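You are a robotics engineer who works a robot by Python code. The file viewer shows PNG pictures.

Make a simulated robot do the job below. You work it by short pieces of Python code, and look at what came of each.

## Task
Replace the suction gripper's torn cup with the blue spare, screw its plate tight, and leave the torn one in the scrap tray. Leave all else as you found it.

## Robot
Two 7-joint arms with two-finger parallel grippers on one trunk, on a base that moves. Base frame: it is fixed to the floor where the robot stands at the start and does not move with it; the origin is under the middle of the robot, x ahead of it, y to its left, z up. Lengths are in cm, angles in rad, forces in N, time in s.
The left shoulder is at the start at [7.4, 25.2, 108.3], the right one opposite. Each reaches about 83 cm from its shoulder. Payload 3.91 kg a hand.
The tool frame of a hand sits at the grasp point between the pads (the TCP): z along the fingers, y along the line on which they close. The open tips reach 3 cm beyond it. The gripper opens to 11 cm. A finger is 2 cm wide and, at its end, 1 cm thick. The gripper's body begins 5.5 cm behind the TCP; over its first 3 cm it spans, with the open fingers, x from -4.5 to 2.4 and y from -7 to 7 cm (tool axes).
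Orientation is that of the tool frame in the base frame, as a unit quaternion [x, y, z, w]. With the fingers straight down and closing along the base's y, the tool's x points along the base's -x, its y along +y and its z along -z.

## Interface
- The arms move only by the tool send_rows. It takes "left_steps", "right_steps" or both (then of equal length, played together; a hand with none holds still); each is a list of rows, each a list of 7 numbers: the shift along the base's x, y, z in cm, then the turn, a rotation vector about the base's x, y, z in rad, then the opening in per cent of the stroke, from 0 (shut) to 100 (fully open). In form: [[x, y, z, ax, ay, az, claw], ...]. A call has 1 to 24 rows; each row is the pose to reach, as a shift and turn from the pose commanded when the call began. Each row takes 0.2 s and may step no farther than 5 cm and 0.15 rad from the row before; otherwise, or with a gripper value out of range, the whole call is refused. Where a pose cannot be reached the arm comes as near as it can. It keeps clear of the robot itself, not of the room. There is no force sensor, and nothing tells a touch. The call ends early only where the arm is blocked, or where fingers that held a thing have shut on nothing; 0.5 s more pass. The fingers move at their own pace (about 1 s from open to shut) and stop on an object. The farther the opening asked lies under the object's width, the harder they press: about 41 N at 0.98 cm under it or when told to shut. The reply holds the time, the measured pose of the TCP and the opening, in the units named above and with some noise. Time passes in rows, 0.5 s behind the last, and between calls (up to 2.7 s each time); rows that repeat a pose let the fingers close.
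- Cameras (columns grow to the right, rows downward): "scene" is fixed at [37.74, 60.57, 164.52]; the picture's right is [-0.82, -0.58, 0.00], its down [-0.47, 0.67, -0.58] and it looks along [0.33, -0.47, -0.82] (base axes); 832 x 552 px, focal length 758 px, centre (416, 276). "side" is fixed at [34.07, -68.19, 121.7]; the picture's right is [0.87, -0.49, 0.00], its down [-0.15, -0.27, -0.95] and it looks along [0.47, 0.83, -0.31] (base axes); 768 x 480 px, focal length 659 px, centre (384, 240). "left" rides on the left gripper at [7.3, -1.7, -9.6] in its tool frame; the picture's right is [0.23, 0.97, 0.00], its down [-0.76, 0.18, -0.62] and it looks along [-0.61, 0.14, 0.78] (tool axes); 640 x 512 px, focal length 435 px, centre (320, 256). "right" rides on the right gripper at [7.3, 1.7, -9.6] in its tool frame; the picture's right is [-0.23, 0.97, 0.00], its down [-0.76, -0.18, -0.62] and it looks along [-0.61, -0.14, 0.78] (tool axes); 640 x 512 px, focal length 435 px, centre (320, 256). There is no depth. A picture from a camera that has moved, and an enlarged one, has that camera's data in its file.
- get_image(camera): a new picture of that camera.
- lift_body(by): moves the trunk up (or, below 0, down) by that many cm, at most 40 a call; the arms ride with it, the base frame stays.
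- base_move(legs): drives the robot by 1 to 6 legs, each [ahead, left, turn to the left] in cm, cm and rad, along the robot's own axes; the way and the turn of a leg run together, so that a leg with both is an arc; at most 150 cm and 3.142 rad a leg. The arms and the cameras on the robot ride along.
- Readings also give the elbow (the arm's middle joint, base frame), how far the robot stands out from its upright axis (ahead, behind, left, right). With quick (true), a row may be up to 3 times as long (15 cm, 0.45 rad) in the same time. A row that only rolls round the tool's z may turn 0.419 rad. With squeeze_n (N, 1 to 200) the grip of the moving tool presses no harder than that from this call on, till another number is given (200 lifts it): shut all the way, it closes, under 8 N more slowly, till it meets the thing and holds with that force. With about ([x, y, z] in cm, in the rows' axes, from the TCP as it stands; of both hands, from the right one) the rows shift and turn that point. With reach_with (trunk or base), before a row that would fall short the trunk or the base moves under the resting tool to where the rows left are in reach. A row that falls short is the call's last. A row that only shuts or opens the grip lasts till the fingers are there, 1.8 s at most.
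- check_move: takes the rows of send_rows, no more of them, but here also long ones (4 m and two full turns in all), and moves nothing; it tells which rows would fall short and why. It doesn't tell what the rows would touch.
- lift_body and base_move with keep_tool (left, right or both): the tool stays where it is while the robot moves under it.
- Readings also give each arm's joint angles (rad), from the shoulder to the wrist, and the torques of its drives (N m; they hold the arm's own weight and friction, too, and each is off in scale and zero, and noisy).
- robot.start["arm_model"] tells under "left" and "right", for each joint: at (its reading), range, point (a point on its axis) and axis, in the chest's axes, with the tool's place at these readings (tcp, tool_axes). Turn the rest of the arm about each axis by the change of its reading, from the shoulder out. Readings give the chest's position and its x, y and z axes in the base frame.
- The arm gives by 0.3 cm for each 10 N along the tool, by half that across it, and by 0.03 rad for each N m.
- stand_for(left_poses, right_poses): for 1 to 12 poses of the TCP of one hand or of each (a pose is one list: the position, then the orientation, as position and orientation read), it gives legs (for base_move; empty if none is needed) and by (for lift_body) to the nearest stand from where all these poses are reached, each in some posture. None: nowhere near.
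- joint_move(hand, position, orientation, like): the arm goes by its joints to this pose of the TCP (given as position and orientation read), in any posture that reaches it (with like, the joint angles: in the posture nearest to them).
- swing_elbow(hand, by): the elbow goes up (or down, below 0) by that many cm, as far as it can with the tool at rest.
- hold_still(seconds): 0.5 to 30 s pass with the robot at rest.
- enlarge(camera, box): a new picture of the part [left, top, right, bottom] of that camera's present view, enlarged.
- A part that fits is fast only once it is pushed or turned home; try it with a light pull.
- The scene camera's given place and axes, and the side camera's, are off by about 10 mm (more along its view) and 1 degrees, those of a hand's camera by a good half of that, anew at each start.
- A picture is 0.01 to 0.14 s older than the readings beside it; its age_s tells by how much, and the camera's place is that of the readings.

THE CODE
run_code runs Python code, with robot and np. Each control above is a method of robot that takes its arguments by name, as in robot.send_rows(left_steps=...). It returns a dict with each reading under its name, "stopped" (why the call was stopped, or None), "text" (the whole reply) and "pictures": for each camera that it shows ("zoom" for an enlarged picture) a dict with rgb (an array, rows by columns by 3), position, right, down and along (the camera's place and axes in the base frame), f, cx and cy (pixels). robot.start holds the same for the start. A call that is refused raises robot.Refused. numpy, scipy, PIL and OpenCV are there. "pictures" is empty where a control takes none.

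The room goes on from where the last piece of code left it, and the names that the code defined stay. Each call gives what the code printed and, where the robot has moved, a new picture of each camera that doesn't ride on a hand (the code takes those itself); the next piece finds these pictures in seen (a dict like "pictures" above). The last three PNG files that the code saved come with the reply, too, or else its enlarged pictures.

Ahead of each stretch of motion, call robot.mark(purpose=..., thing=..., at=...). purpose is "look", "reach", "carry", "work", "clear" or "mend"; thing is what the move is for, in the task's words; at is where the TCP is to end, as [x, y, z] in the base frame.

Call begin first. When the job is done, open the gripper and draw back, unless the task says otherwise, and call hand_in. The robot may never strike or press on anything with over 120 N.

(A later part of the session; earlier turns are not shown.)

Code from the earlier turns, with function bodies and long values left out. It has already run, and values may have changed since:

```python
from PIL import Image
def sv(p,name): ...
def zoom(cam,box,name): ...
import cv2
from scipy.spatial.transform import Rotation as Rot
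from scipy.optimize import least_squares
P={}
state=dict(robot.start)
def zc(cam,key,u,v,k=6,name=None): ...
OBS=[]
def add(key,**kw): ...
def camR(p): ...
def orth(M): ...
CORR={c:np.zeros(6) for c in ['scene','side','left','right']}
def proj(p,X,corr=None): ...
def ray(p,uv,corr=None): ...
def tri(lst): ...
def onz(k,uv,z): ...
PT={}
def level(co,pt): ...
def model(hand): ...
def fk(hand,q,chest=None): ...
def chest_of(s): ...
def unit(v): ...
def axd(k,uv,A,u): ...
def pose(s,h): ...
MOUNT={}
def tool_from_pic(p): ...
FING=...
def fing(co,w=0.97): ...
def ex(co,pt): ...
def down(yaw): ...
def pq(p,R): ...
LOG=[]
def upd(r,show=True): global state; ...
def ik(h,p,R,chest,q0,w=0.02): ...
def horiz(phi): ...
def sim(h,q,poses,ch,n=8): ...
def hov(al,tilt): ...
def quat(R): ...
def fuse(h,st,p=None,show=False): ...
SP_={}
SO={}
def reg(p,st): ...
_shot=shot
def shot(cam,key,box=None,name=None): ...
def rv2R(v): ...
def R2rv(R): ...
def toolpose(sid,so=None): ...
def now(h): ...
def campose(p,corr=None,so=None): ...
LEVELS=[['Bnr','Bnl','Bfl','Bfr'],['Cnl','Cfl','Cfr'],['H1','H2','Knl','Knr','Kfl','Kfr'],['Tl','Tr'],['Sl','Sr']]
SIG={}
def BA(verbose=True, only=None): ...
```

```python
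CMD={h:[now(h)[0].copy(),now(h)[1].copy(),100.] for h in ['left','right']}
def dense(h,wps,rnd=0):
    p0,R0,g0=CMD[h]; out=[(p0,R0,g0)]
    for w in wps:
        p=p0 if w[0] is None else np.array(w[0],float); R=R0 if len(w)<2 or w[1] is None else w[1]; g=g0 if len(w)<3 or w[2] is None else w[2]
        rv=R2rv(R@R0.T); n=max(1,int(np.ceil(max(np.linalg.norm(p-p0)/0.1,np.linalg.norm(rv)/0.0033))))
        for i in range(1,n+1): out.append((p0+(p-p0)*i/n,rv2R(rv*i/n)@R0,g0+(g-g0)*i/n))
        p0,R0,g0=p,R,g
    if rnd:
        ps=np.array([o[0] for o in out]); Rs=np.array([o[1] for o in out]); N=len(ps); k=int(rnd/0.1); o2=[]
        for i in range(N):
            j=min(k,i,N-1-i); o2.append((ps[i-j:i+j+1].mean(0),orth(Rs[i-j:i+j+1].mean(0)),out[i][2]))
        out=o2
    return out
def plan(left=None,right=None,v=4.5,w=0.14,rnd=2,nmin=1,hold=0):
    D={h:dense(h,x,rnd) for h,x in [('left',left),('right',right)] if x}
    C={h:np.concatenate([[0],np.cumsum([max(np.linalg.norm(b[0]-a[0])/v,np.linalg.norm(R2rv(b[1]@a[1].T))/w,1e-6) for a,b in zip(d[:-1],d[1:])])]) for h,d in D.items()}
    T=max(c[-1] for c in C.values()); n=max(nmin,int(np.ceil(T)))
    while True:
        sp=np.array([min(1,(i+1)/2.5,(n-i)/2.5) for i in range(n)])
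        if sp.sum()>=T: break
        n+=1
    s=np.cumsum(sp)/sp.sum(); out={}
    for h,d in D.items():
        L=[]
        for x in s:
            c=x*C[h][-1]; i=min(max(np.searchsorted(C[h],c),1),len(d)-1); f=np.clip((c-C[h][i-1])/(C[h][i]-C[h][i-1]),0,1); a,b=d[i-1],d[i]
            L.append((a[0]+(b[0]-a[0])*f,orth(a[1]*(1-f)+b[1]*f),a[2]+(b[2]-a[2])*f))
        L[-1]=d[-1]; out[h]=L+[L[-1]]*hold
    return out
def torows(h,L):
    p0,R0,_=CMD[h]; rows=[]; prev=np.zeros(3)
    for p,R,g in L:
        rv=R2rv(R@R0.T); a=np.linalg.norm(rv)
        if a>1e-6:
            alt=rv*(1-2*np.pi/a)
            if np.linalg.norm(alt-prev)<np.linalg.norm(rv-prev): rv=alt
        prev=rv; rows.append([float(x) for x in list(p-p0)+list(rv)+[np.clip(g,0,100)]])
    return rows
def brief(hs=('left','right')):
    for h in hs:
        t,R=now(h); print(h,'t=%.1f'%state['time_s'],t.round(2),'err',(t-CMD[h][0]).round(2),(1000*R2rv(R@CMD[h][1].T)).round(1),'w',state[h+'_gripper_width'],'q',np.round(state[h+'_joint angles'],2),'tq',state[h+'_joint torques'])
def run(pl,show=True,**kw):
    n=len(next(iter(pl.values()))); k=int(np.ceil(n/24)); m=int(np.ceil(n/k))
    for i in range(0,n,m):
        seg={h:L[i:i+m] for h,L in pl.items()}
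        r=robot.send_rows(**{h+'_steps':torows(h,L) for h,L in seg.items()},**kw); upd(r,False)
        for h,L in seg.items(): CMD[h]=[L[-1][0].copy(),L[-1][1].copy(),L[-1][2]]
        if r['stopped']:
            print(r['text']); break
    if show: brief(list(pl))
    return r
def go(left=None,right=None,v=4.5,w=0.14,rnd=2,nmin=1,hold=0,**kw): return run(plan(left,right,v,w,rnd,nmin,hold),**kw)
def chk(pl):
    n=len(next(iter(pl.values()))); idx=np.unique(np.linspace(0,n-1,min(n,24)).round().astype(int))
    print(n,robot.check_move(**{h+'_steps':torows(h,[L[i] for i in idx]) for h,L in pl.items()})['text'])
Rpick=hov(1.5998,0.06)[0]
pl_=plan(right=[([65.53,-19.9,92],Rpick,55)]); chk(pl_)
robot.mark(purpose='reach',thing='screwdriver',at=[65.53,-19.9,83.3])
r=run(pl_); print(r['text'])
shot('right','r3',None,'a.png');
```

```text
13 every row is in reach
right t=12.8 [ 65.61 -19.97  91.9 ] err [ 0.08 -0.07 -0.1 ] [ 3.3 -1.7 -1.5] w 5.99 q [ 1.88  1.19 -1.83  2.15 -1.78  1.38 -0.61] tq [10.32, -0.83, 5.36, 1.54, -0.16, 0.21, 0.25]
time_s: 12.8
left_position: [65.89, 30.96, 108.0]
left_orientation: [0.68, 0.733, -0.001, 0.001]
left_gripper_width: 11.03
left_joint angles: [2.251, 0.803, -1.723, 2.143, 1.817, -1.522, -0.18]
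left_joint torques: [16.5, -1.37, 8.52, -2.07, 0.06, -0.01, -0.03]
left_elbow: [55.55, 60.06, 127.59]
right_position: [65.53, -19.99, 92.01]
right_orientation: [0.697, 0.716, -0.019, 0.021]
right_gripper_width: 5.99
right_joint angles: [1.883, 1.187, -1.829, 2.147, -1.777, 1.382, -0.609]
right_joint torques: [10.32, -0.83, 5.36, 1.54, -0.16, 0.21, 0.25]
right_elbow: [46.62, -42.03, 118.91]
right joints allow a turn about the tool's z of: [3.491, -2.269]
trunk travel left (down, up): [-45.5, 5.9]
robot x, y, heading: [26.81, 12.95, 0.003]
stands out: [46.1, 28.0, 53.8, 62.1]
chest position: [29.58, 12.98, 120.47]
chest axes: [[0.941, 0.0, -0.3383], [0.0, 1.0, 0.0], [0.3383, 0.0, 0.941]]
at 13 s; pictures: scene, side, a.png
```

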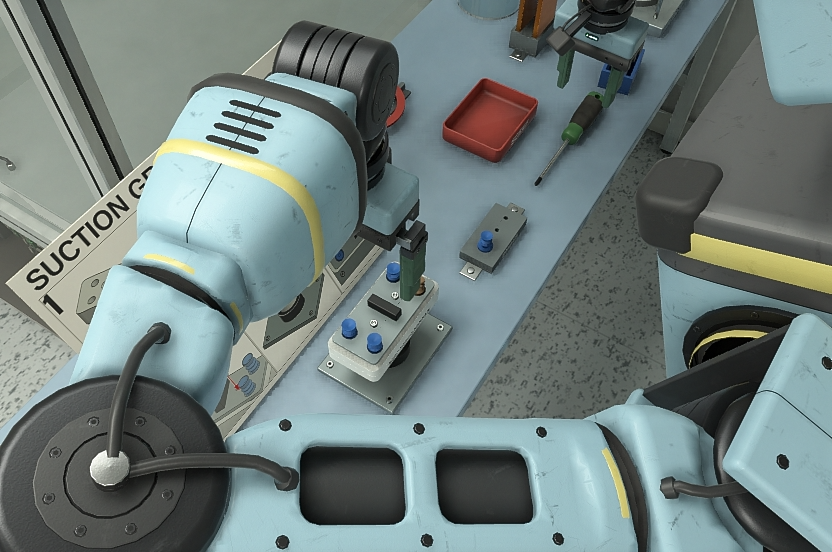

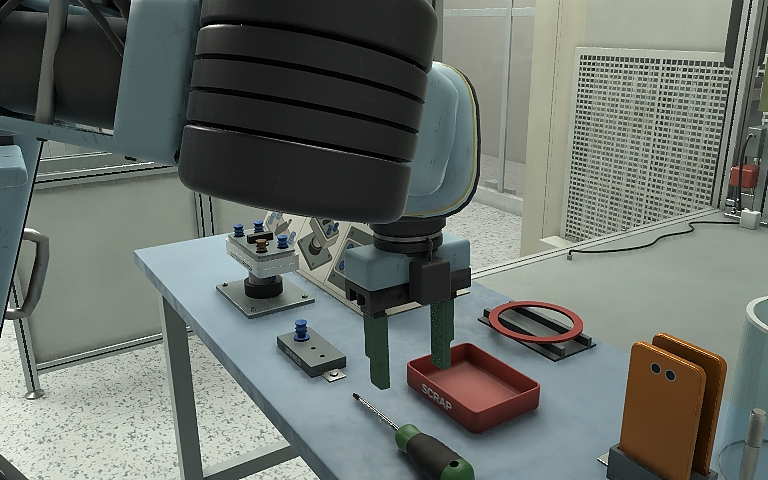

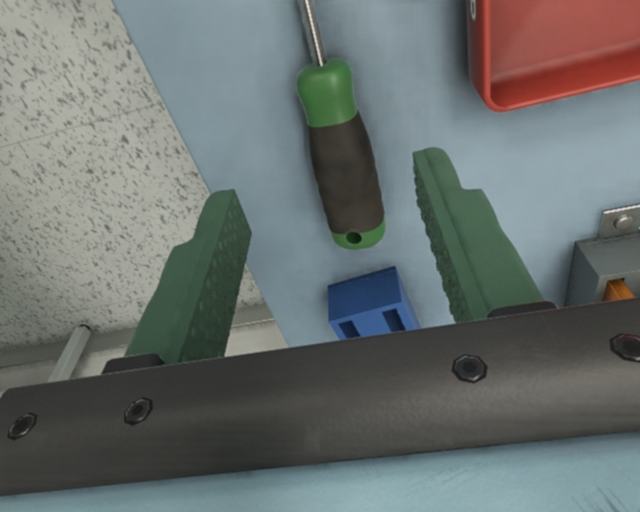

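```python
def draw(key,pts,name='a.png',lines=(),col=(255,0,0)):
    im=P[key]['rgb'].copy()
    for X in pts:
        u,v=proj(key,X); cv2.drawMarker(im,(int(round(u)),int(round(v))),col,cv2.MARKER_CROSS,12,1)
    for L in lines:
        uv=proj(key,np.array(L)); cv2.polylines(im,[np.round(uv*16).astype(np.int32)],False,(255,255,0),1,cv2.LINE_AA,4)
    Image.fromarray(im).save(name)
zc('right','r3_d',340,128,2)
A=PT['Dtip'];u=unit(PT['Dhole']-[0,0,1.45]-A);print(u)
draw('r3_d',[PT['Dhole']]+[A+u*s for s in [8,10,12,16,20]])
print([axd('r3',uv,A,u) for uv in [(297,85),(351,75),(307,125),(358,110),(316,175),(376,165),(330,228),(385,222),(305,0),(320,64)]])
```

```text
[ 0.029 -0.998  0.058]
[(np.float64(10.99), np.float64(-0.95)), (np.float64(11.15), np.float64(1.57)), (np.float64(12.94), np.float64(-0.97)), (np.float64(12.82), np.float64(1.59)), (np.float64(15.66), np.float64(-1.17)), (np.float64(15.86), np.float64(2.0)), (np.float64(19.14), np.float64(-1.18)), (np.float64(19.52), np.float64(1.97)), (np.float64(7.78), np.float64(0.26)), (np.float64(10.37), np.float64(0.29))]
at 13 s; pictures: a.png
```

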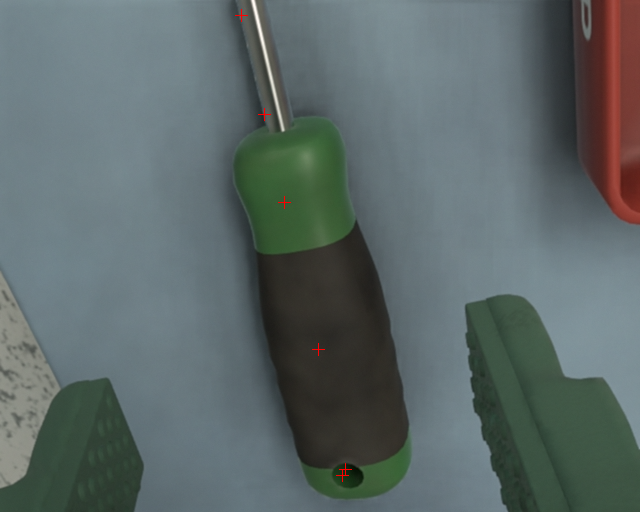

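```python
add('r3_d',Dhole=(347.5,476))
Rpick=hov(1.612,0.06)[0]; Ppick=np.array([65.8,-19.8,83.3])
go(right=[(Ppick+[0,0,2],Rpick,50),(Ppick,Rpick,42)],v=3)
go(right=[(None,None,0)])
shot('right','r4',None,'a.png'); zc('side','tmp',410,430,4,'b.png');
```

```text
right t=14.2 [ 65.8  -19.82  83.18] err [-0.   -0.02 -0.12] [ 0.3  3.9 -2. ] w 4.64 q [ 1.7   1.1  -1.88  2.02 -1.93  1.22 -0.6 ] tq [11.19, 0.59, 4.94, 2.43, -0.17, 0.12, 0.23]
right t=15.2 [ 65.81 -19.81  83.19] err [ 0.01 -0.01 -0.11] [ 0.4  3.7 -1.9] w 2.64 q [ 1.7   1.1  -1.88  2.02 -1.93  1.22 -0.6 ] tq [11.1, 0.56, 4.92, 2.18, -0.03, 0.15, 0.21]
at 15 s; pictures: scene, side, a.png, b.png
```

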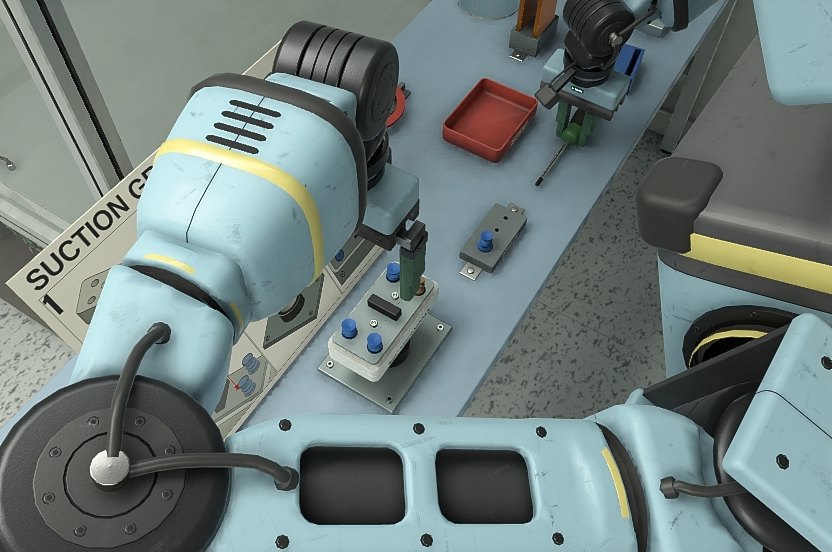

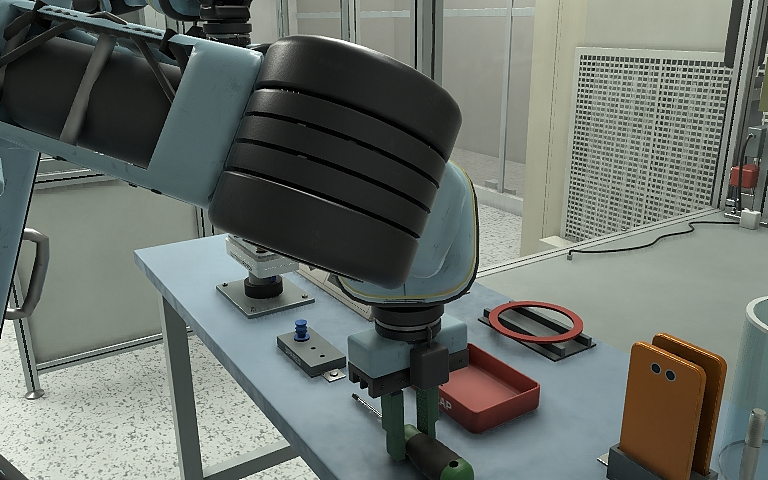

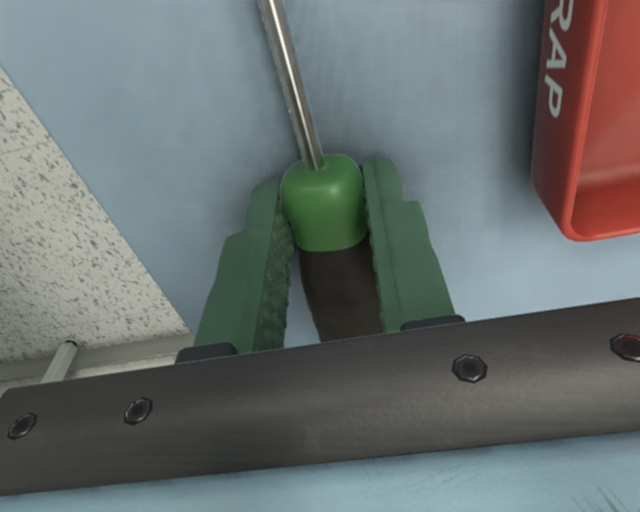

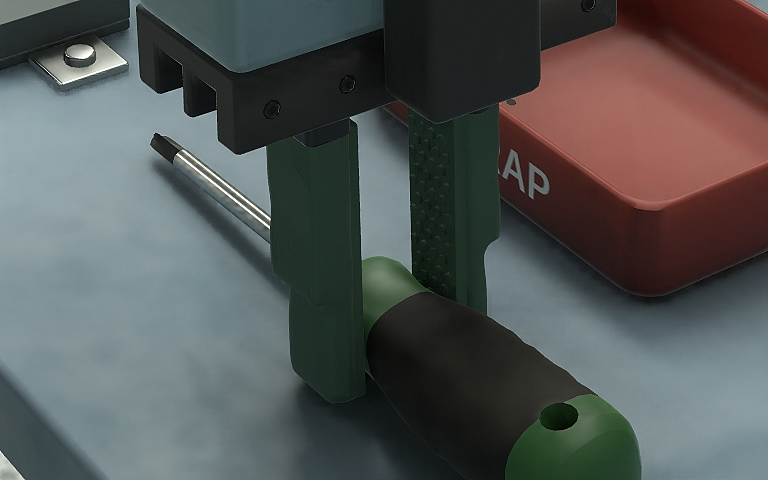

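```python
Rr,Rl=hov(-0.65,0.85); Ph=np.array([69,-1,102.])
Pl=Ph+Rr@np.array([-5,0,2.05])
ch=chest_of(state)
sim('right',np.array(state['right_joint angles']),[(Ppick+[0,0,7],Rpick),(Ph,Rr)],ch)
sim('left',np.array(state['left_joint angles']),[(Pl-9*Rl[:,2],Rl),(Pl,Rl)],ch)
pl_=plan(right=[(Ppick+[0,0,7],Rpick),(Ph,Rr)],left=[(Pl-9*Rl[:,2],Rl,52)]); chk(pl_)
for a,b in zip(pl_['right'],pl_['left']):
    print((a[0]+a[1]@[12,0,2]).round(1),(a[0]+a[1]@[-8.3,0,2]).round(1),(b[0]+b[1]@[0,0,3]).round(1))
```

```text
right [ 65.8 -19.8  90.3] 0.0 [ 1.68  1.18 -1.64  2.13 -1.84  1.42 -0.63] 0.0 [ 46. -42. 116.]
right [ 69.  -1. 102.] 2.33 [ 1.91  0.7  -1.72  1.58 -0.72  1.49  1.43] 0.0 [ 59. -31. 119.]
left [ 60.418   5.524 111.165] 1.01 [ 2.23  0.17 -1.59  2.29  1.09 -1.36  0.02] 0.0 [ 63.  41. 130.]
left [ 65.147   1.929 104.403] 0.0 [ 1.99  0.1  -1.67  2.1   0.87 -1.33 -0.1 ] 0.0 [ 65.  39. 122.]
20 every row is in reach
[65.3 -8.  82.3] [ 66.1 -28.2  83.6] [ 65.8  30.4 105.1]
[65.3 -7.9 85.9] [ 66.1 -28.2  87.1] [ 65.6  29.3 105.3]
[66.6 -7.1 87.9] [ 65.4 -27.3  89.6] [ 65.5  27.8 105.5]
[68.  -6.2 88.2] [ 64.5 -26.1  90.5] [ 65.3  26.4 105.6]
[69.5 -5.5 88.5] [ 63.6 -24.7  91.5] [ 65.1  25.  105.8]
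[70.8 -5.  88.7] [ 62.8 -23.2  92.6] [ 64.9  23.5 106. ]
[72.  -4.6 88.8] [ 62.  -21.6  93.7] [ 64.7  22.1 106.2]
[73.1 -4.4 89. ] [ 61.4 -19.9  94.8] [ 64.5  20.7 106.4]
[74.1 -4.2 89.1] [ 60.8 -18.   96. ] [ 64.3  19.2 106.6]
[74.9 -4.2 89.2] [ 60.4 -16.1  97.1] [ 64.1  17.8 106.8]
[75.5 -4.3 89.3] [ 60.2 -14.   98.3] [ 63.9  16.3 107. ]
[76.  -4.4 89.5] [ 60.  -11.9  99.5] [ 63.7  14.9 107.2]
[76.3 -4.5 89.6] [ 60.   -9.8 100.6] [ 63.5  13.4 107.5]
[76.4 -4.7 89.8] [ 60.2  -7.6 101.7] [ 63.2  11.9 107.7]
[76.3 -4.9 90. ] [ 60.5  -5.5 102.8] [ 63.   10.5 107.9]
[76.  -5.  90.3] [ 61.   -3.3 103.9] [ 62.8   9.  108.2]
[75.6 -5.  90.7] [ 61.6  -1.2 104.9] [ 62.5   7.6 108.4]
[75.  -5.  91.1] [ 62.4   0.9 105.8] [ 62.3   6.1 108.6]
[74.4 -5.  91.5] [ 63.1   2.4 106.6] [ 62.1   4.9 108.8]
[74.1 -4.9 91.7] [ 63.4   3.2 106.9] [ 62.    4.3 108.9]
at 15 s; pictures: scene, side
```

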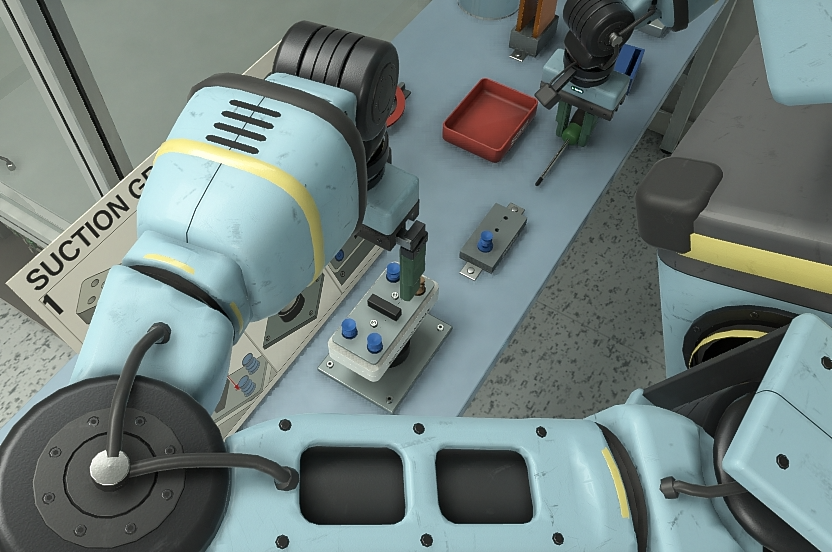

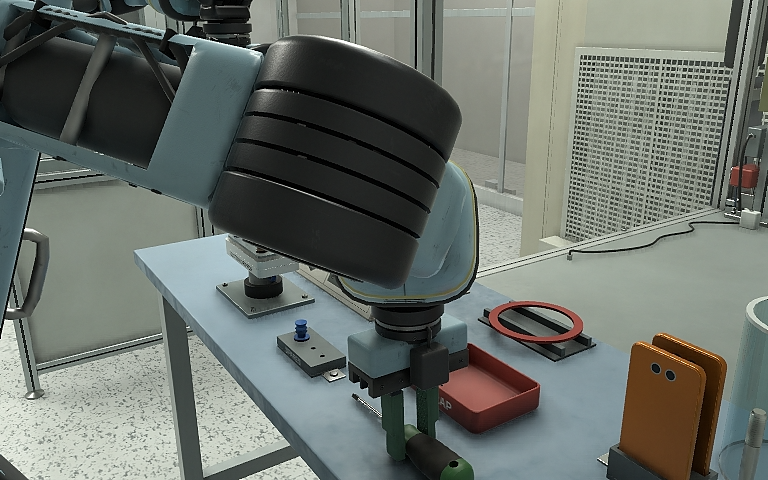

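```python
robot.mark(purpose='carry',thing='screwdriver',at=[float(x) for x in Ph])
go(right=[(Ppick+[0,0,7],Rpick),(Ph,Rr)],left=[(Pl-10.5*Rl[:,2],Rl,52)])
shot('left','l5',None,'a.png'); shot('right','r5',None,'b.png')
X=Ph+Rr@[2,0,2]
zc('side','d5',*proj('side0',X),3.5,'c.png');zc('scene','s5',*proj('scene0',X),3.5);
```

```text
STOPPED stopped in row 18 (right hand): the held thing left the tool; the commanded pose is now the measured one
time_s: 19.1
left_position: [60.26, 8.83, 111.83]
left_orientation: [0.83, 0.458, 0.143, 0.284]
left_gripper_width: 6.1
left_joint angles: [2.32, 0.253, -1.616, 2.33, 1.237, -1.309, 0.063]
left_joint torques: [15.42, 2.2, 7.85, -3.02, -0.65, -0.01, -0.04]
left_elbow: [61.63, 43.43, 132.71]
right_position: [68.73, -3.11, 100.6]
right_orientation: [0.907, -0.165, -0.369, -0.118]
right_gripper_width: 0.0
right_joint angles: [1.908, 0.681, -1.744, 1.559, -0.798, 1.588, 1.175]
right_joint torques: [17.3, -1.29, 6.49, 0.54, 0.49, 0.25, 0.25]
right_elbow: [59.01, -30.94, 119.54]
left joints allow a turn about the tool's z of: [3.316, -3.316]
right joints allow a turn about the tool's z of: [2.269, -4.363]
trunk travel left (down, up): [-45.6, 5.8]
robot x, y, heading: [26.81, 12.95, 0.003]
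stands out: [60.1, 28.0, 37.3, 51.2]
chest position: [29.43, 12.95, 120.56]
chest axes: [[0.9418, 0.0001, -0.3361], [0.0, 1.0, 0.0002], [0.3361, -0.0002, 0.9418]]
stopped in row 18 (right hand): the held thing left the tool; the commanded pose is now the measured one
left t=19.1 [ 60.27   8.84 111.83] err [ 0.63  2.72 -0.46] [24.7 74.1 79.9] w 6.1 q [ 2.32  0.25 -1.62  2.33  1.24 -1.31  0.06] tq [15.42, 2.2, 7.85, -3.02, -0.65, -0.01, -0.04]
right t=19.1 [ 68.7   -3.1  100.54] err [-0.3  -2.1  -1.46] [ 50.4 -98.2 247.7] w 0.0 q [ 1.91  0.68 -1.74  1.56 -0.8   1.59  1.18] tq [17.3, -1.29, 6.49, 0.54, 0.49, 0.25, 0.25]
at 20 s; pictures: scene, side, a.png, b.png, c.png
```

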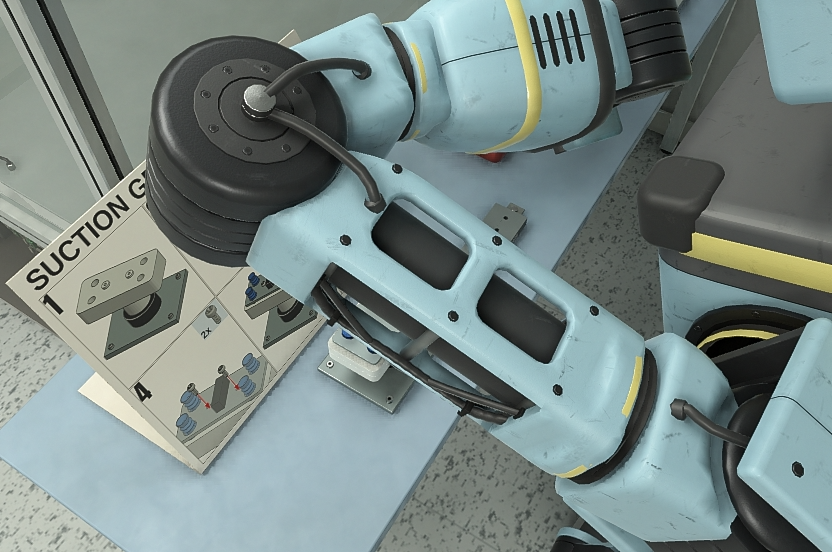

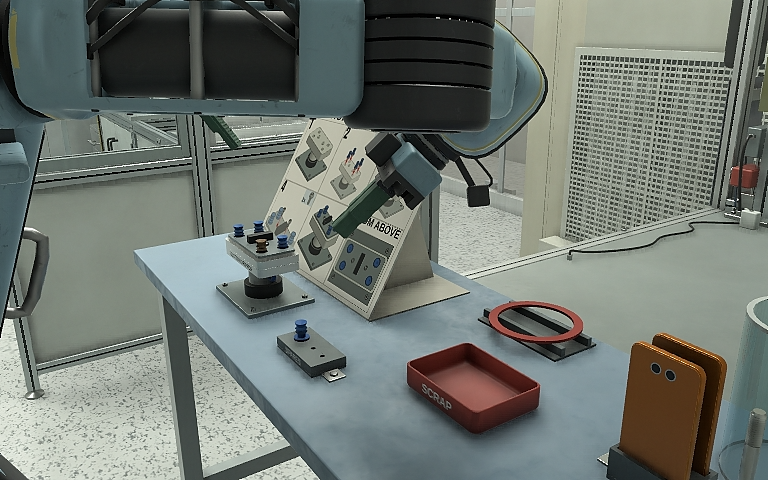

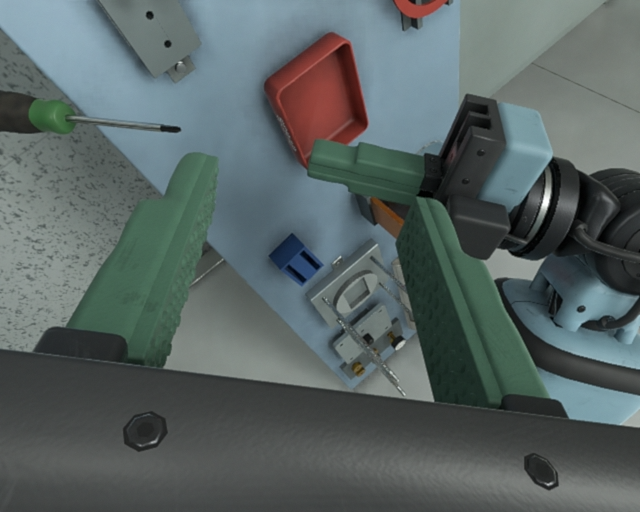

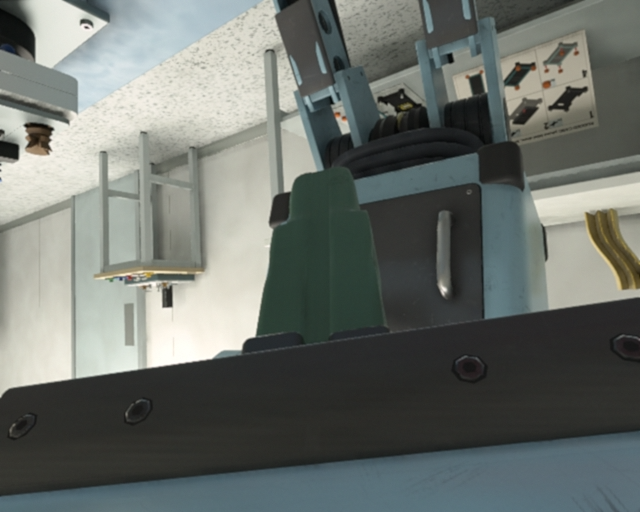

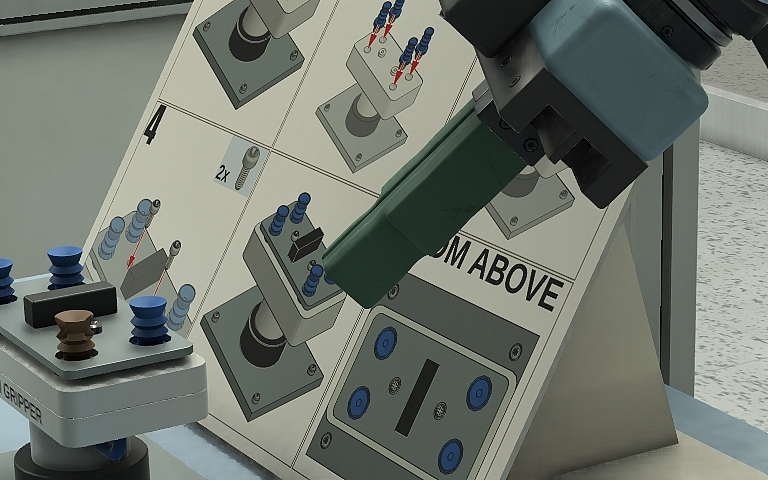

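```python
for h in CMD:
    CMD[h][0],CMD[h][1]=now(h)[0].copy(),now(h)[1].copy()
CMD['left'][2]=55
p=shot('left','l6',None,'a.png'); print(p['r']['text']); shot('right','r6',None,'b.png'); zc('scene','tmp',560,300,2,'c.png');
```

```text
taken
at 21 s; pictures: a.png, b.png, c.png
```

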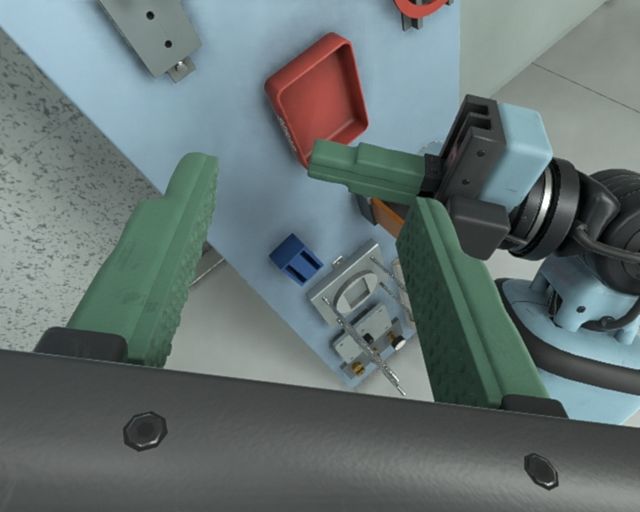

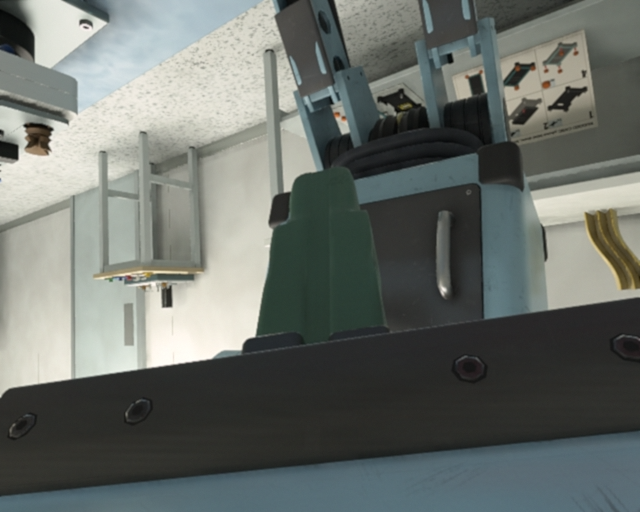

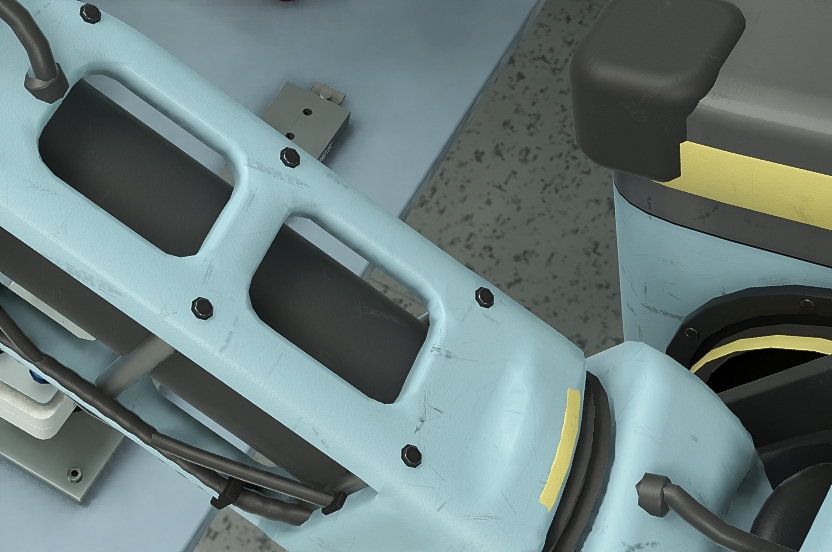

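```python
R,t=campose(P['l6']);print(t,R)
for uv in [(0,50),(0,340),(150,200),(200,360),(340,380)]: print(uv,onz('l6',uv,0))
print(onz('l5',(180,129),81),onz('l5',(70,117),81))
print(campose(P['r6']))
zc('right','tmp',330,70,2,'a.png');zc('left','tmp',80,250,2,'b.png');
```

```text
[ 58.6    18.627 117.804] [[ 0.775 -0.61   0.165]
 [-0.214 -0.5   -0.839]
 [ 0.594  0.615 -0.518]]
(0, 50) [ 47.604 -23.433   0.   ]
(0, 340) [-14.998 -90.983   0.   ]
(150, 200) [ 50.197 -79.53    0.   ]
(200, 360) [  15.845 -179.443    0.   ]
(340, 380) [  68.767 -351.411    0.   ]
[62.481 -7.222 81.   ] [55.622 -0.764 81.   ]
(array([[-0.536, -0.057, -0.843],
       [-0.842,  0.111,  0.528],
       [ 0.064,  0.992, -0.107]]), array([ 79.435,  -9.559, 102.105]))
at 21 s; pictures: a.png, b.png
```

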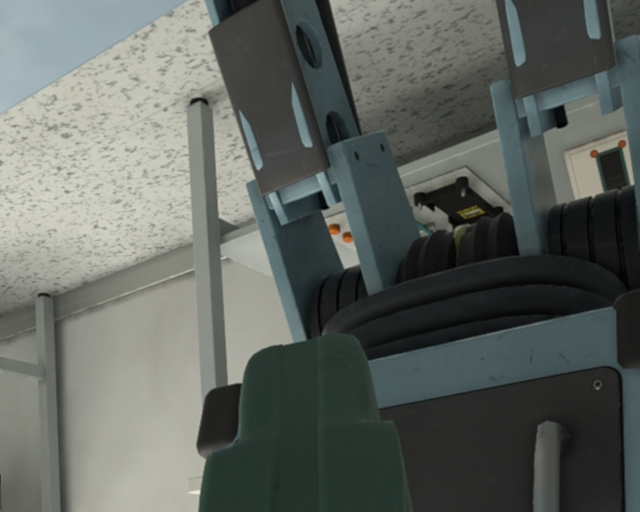

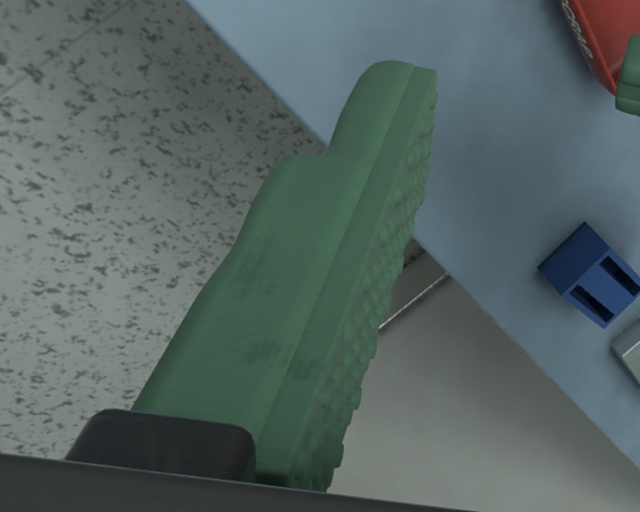

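```python
def aim(h,R0,cam_pos,target,uv=(320,150)):
    mt,mR=MOUNT[h]; d=R0@mR@unit([(uv[0]-320)/435,(uv[1]-256)/435,1]); e=unit(np.array(target)-cam_pos)
    ax=np.cross(d,e); R=rv2R(unit(ax)*np.arctan2(np.linalg.norm(ax),d@e))@R0
    return np.array(cam_pos)-R@mt,R
p_,R_=aim('left',down(-1.0),np.array([52,24,116.]),[47,0,0],(320,140)); print(p_,R_)
pl_=plan(left=[(p_,R_,100)]); chk(pl_)
robot.mark(purpose='mend',thing='screwdriver',at=[float(x) for x in p_])
run(pl_); shot('left','l7',None,'a.png');
```

```text
[ 53.596  19.467 104.809] [[-0.439  0.841 -0.317]
 [ 0.866  0.49   0.1  ]
 [ 0.239 -0.231 -0.943]]
12 every row is in reach
left t=23.6 [ 53.56  19.41 104.76] err [-0.04 -0.06 -0.05] [-4.2 -3.2 -1.8] w 10.81 q [ 2.14  0.39 -1.68  2.18  2.06 -1.47  0.65] tq [16.73, 1.05, 8.1, -1.27, 0.4, -0.03, -0.04]
at 24 s; pictures: scene, side, a.png
```

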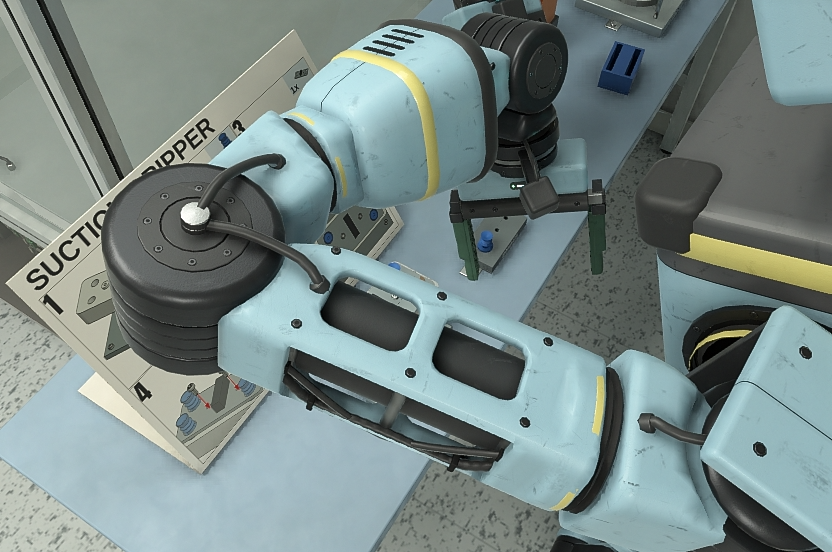

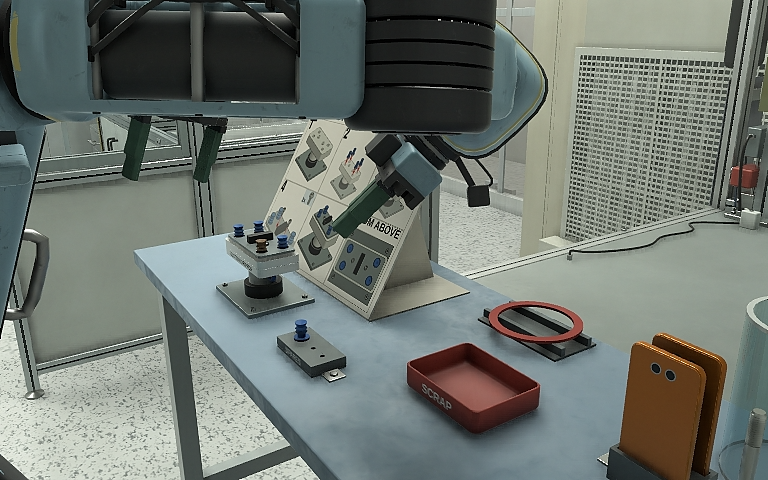

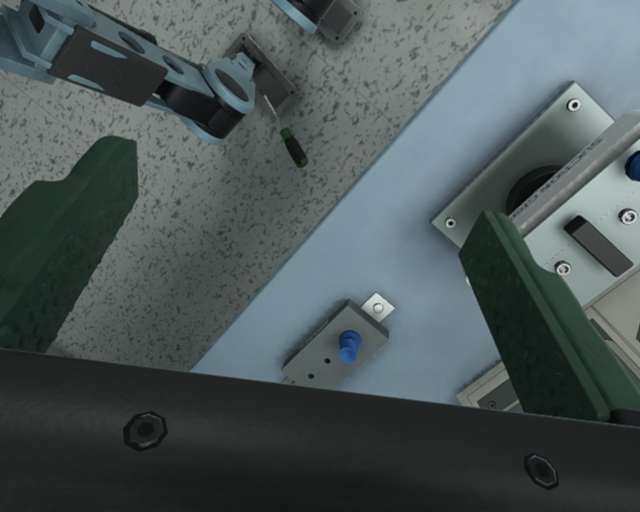

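```python
zc('left','l7_d',280,120,4,'a.png')
print(onz('l7',(264,96),0.5),onz('l7',(305,167),1.6),onz('l7',(283,130),1.3))
for uv in [(300,97),(247,33),(276,120),(335,43),(362,13)]: print(onz('l7',uv,2))
for yaw in [-1.57,0]:
    print(robot.stand_for(right_poses=[pq([45,0,4],down(yaw)),pq([45,0,15],down(yaw))])['text'])
    print(robot.stand_for(left_poses=[pq([45,0,4],down(yaw)),pq([45,0,15],down(yaw))])['text'])
```

```text
[30.608 -1.21   0.5  ] [50.335 -6.952  1.6  ] [39.784 -3.955  1.3  ]
[37.823  5.246  2.   ]
[18.661  7.231  2.   ]
[36.907 -3.172  2.   ]
[36.041 19.946  2.   ]
[36.428 28.6    2.   ]
legs: [[-7.5, 7.5, 0.0]]
by: -40.0
legs: [[-7.5, -37.5, 0.0]]
by: -40.0
legs: [[-7.5, 7.5, 0.0]]
by: -40.0
legs: [[-7.5, -37.5, 0.0]]
by: -40.0
at 24 s; pictures: scene, side, a.png
```

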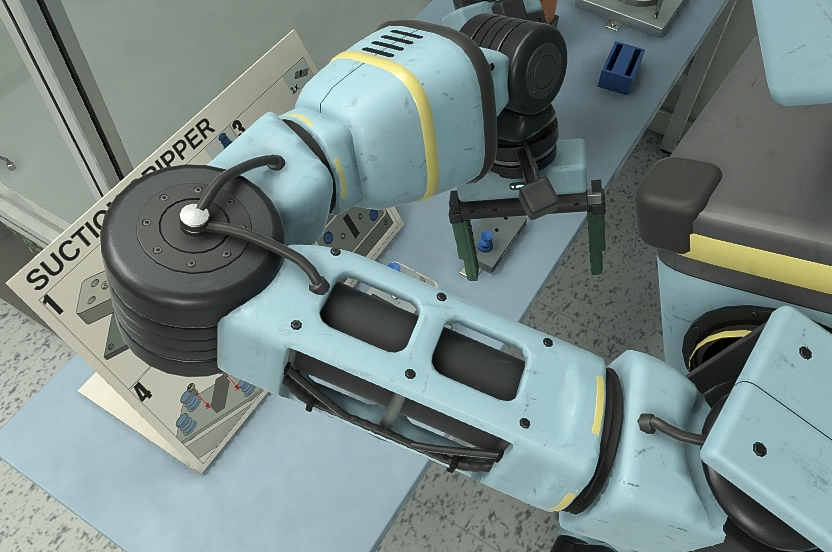

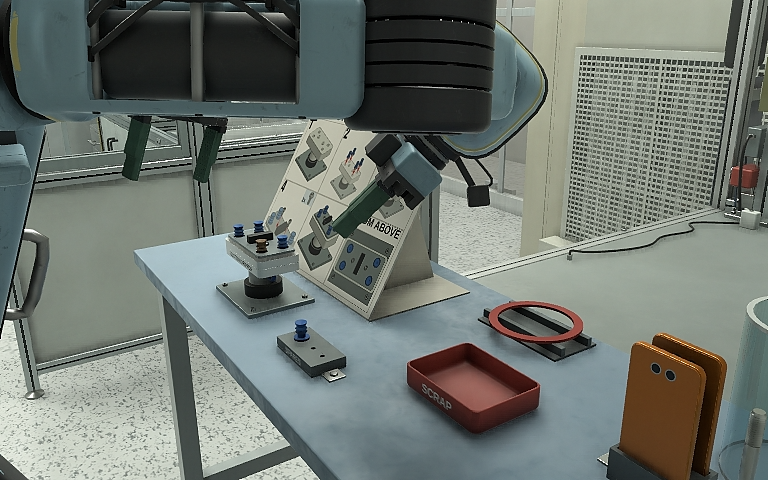

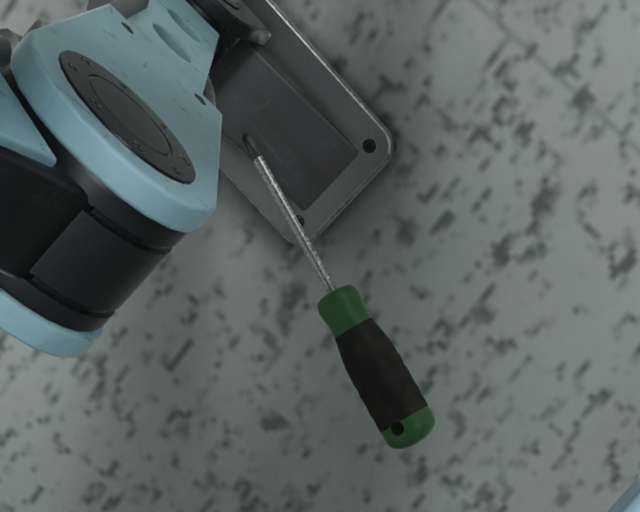

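```python
def sync():
    for h in CMD: CMD[h][0],CMD[h][1]=now(h)[0].copy(),now(h)[1].copy()
robot.mark(purpose='mend',thing='screwdriver',at=[46,-6,3.3])
r=upd(robot.base_move(legs=[[-15,0,0],[-17.5,-14,0.75]])); sync()
shot('left','l8',None,'a.png');shot('right','r8',None,'b.png');
```

```text
time_s: 27.3
left_position: [15.73, 17.36, 104.61]
left_orientation: [0.148, 0.975, -0.098, -0.135]
left_gripper_width: 10.81
left_joint angles: [2.14, 0.391, -1.682, 2.18, 2.059, -1.475, 0.653]
left_joint torques: [16.54, 0.48, 8.2, -1.91, 0.49, -0.06, -0.11]
left_elbow: [1.77, 43.92, 126.39]
right_position: [42.27, 11.63, 100.47]
right_orientation: [0.902, 0.189, -0.386, 0.03]
right_gripper_width: 0.0
right_joint angles: [1.913, 0.684, -1.742, 1.564, -0.798, 1.59, 1.178]
right_joint torques: [16.67, -1.13, 6.07, 0.34, 0.61, 0.33, 0.21]
right_elbow: [54.84, -15.08, 119.04]
trunk travel left (down, up): [-45.5, 6.0]
robot x, y, heading: [1.45, -5.89, 0.772]
stands out: [60.2, 28.0, 41.3, 51.2]
chest position: [3.01, -4.17, 120.47]
chest axes: [[0.6727, 0.657, -0.3403], [-0.6988, 0.7153, -0.0004], [0.2432, 0.2381, 0.9403]]
at 28 s; pictures: scene, side, a.png, b.png
```

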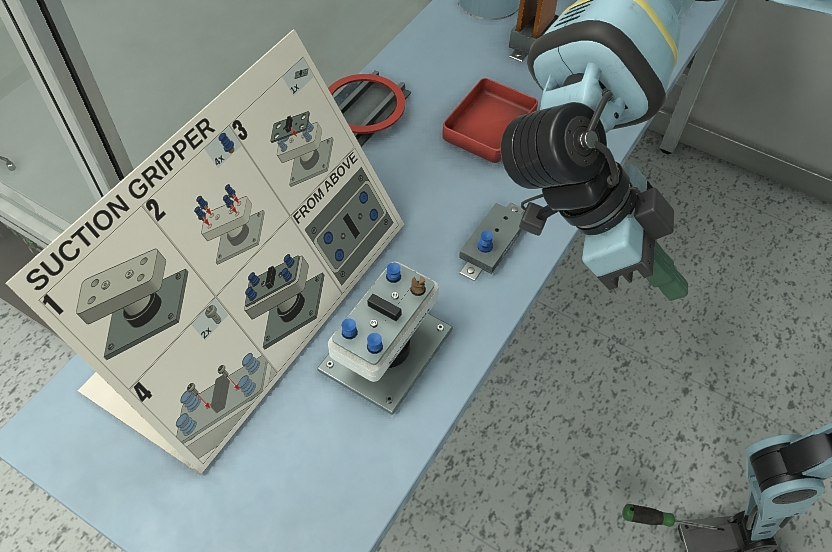

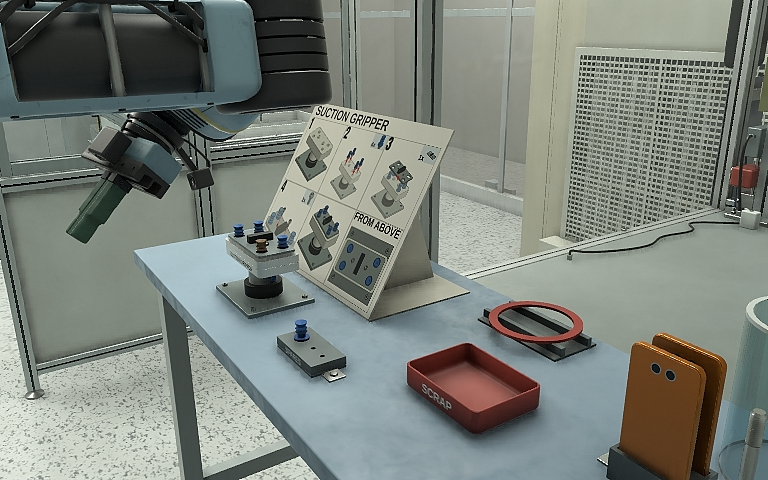

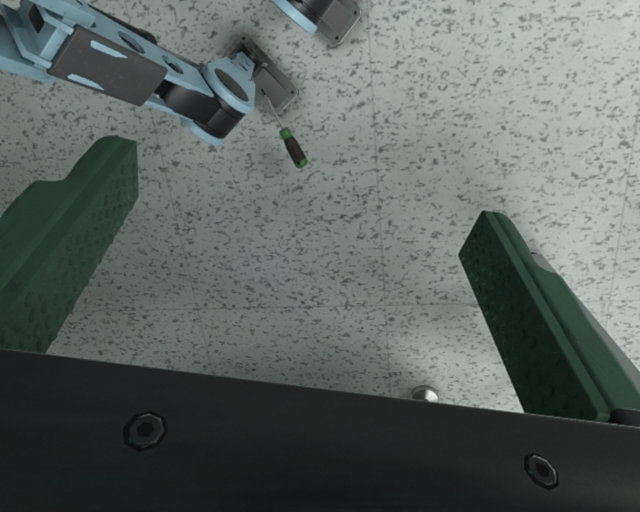

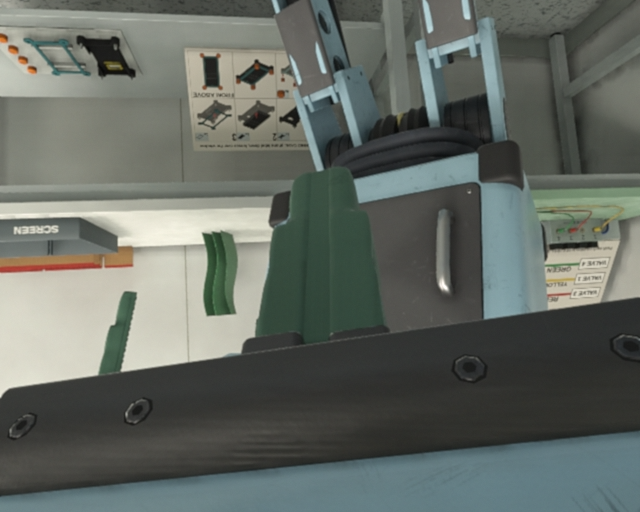

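```python
zc('left','l8_d',284,130,5,'a.png');zc('scene','s8_d',680,515,6,'b.png');
```

```text
at 28 s; pictures: a.png, b.png
```

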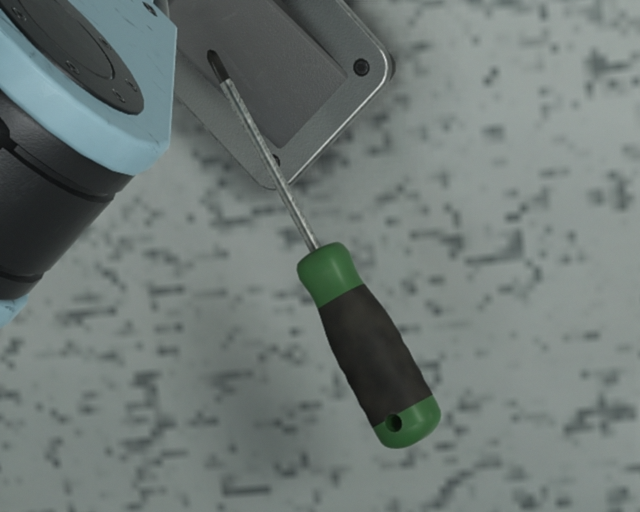

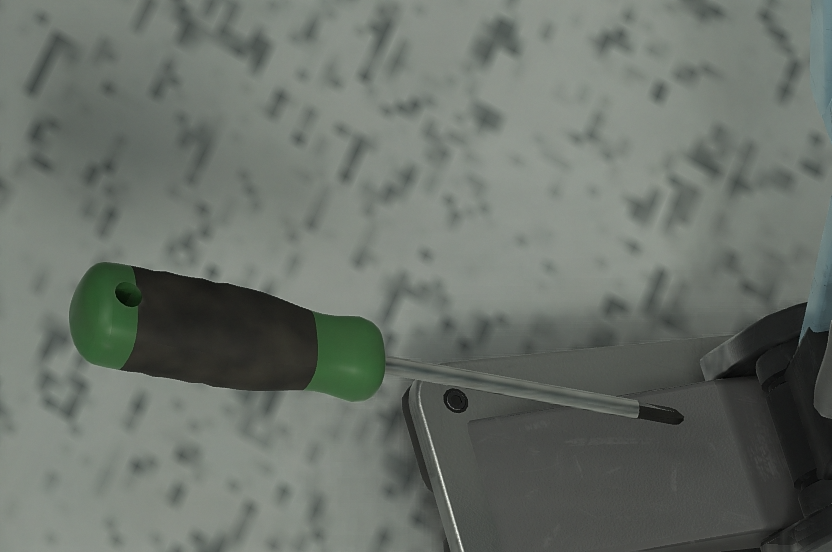

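```python
tip=tri([('l8_d',(210,50)),('s8_d',(684,418))]); blk=tri([('l8_d',(223,80)),('s8_d',(638,409.5))]); hole=tri([('l8_d',(393.5,423)),('s8_d',(128,294))])
end=tri([('l8_d',(413,432)),('s8_d',(76,310))])
print(tip,blk,hole,end,np.linalg.norm(tip-hole),np.linalg.norm(tip-end))
def rob(X):
    x,y,h=state['robot x, y, heading']; return Rot.from_euler('z',-h).apply(np.array(X)-[x,y,0])
def wor(X):
    x,y,h=state['robot x, y, heading']; return Rot.from_euler('z',h).apply(np.array(X,float))+[x,y,0]
print(rob(tip),rob(hole),rob(end))
print(proj('l8_d',tip),proj('s8_d',tip),proj('l8_d',hole),proj('s8_d',hole))
print('foot bolt',rob(tri([('l8_d',(273,160)),('s8_d',(455,400))])))
print('knee',rob(tri([('l8',(228,85)),('scene0',(793,495))])))
```

```text
[ 11.794 -11.397   8.942] [ 13.124 -10.988   8.535] [28.996 -3.273 11.477] [29.996 -2.989  8.505] 19.191831645554547 20.05472459053474
[  3.57  -11.161   8.942] [ 21.563 -17.34   11.477] [ 22.477 -17.834   8.505]
[210.044  49.946] [683.968 417.901] [393.913 422.584] [127.833 293.123]
foot bolt [  7.85  -14.625   1.23 ]
knee [ 5.678 -7.442 42.503]
at 28 s; pictures: none, as the robot has not moved
```

```python
dd=unit((tip-end)*[1,1,0]); G=tip-16.2*dd; G[2]=9.8; print(G,rob(G))
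hd=np.arctan2(dd[1],dd[0])
def grasp_R(flip,pitch,roll):
    # pitch>0: fingers lean toward the tip ; roll about the driver axis
    R=hov(hd,-pitch)[0]
    R=rv2R(dd*roll)@R
    return R@np.diag([-1,-1,1]) if flip else R
def chk1(h,p,R):
    return robot.check_move(**{h+'_steps':torows(h,[(np.array(p,float),R,50)])})['text']
for flip in [0,1]:
  for pitch,roll in [(0,0),(0.5,0),(0.9,0),(0,0.5),(0,-0.5)]:
    R=grasp_R(flip,pitch,roll); p=G-1.3*R[:,2]
    print(flip,pitch,roll,rob(p-19*R[:,2]).round(0),chk1('right',p,R))
```

```text
[26.501 -4.604  9.8  ] [ 18.847 -16.553   9.8  ]
0 0 0 [ 19. -17.  30.] right hand would fall short: row 1 (row 1: the arm is stretched; short by 31.7 cm and 1.082 rad; no clear posture reaches the last pose from here; it does with the base 0.0 cm ahead and 10.0 to the left and the trunk moved by -30.0; with reach_with the robot looks for a place from which the rows are in reach)
0 0.5 0 [ 28. -20.  28.] right hand would fall short: row 1 (row 1: the arm is stretched; short by 43.5 cm and 1.484 rad; no clear posture reaches the last pose from here; with reach_with the robot looks for a place from which the rows are in reach)
0 0.9 0 [ 34. -22.  22.] right hand would fall short: row 1 (row 1: the arm is stretched; short by 48.4 cm and 1.623 rad; no clear posture reaches the last pose from here; with reach_with the robot looks for a place from which the rows are in reach)
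0 0 0.5 [22. -7. 28.] right hand would fall short: row 1 (row 1: the arm is stretched; short by 51.4 cm and 1.658 rad; no clear posture reaches the last pose from here; with reach_with the robot looks for a place from which the rows are in reach)
0 0 -0.5 [ 16. -26.  28.] right hand would fall short: row 1 (row 1: the arm is stretched; short by 39.6 cm and 1.257 rad; no clear posture reaches the last pose from here; with reach_with the robot looks for a place from which the rows are in reach)
1 0 0 [ 19. -17.  30.] right hand would fall short: row 1 (row 1: the arm is stretched; short by 33.7 cm and 0.279 rad; no clear posture reaches the last pose from here; it does with the base 0.0 cm ahead and 10.0 to the left and the trunk moved by -30.0; with reach_with the robot looks for a place from which the rows are in reach)
1 0.5 0 [ 28. -20.  28.] right hand would fall short: row 1 (row 1: the arm is stretched; short by 41.0 cm and 0.122 rad; no clear posture reaches the last pose from here; with reach_with the robot looks for a place from which the rows are in reach)
1 0.9 0 [ 34. -22.  22.] right hand would fall short: row 1 (row 1: the arm is stretched; short by 47.3 cm and 0.07 rad; no clear posture reaches the last pose from here; with reach_with the robot looks for a place from which the rows are in reach)
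1 0 0.5 [22. -7. 28.] right hand would fall short: row 1 (row 1: the arm is stretched; short by 37.5 cm and 0.401 rad; no clear posture reaches the last pose from here; with reach_with the robot looks for a place from which the rows are in reach)
1 0 -0.5 [ 16. -26.  28.] right hand would fall short: row 1 (row 1: the arm is stretched; short by 33.8 cm and 0.332 rad; no clear posture reaches the last pose from here; with reach_with the robot looks for a place from which the rows are in reach)
at 28 s; pictures: scene, side
```

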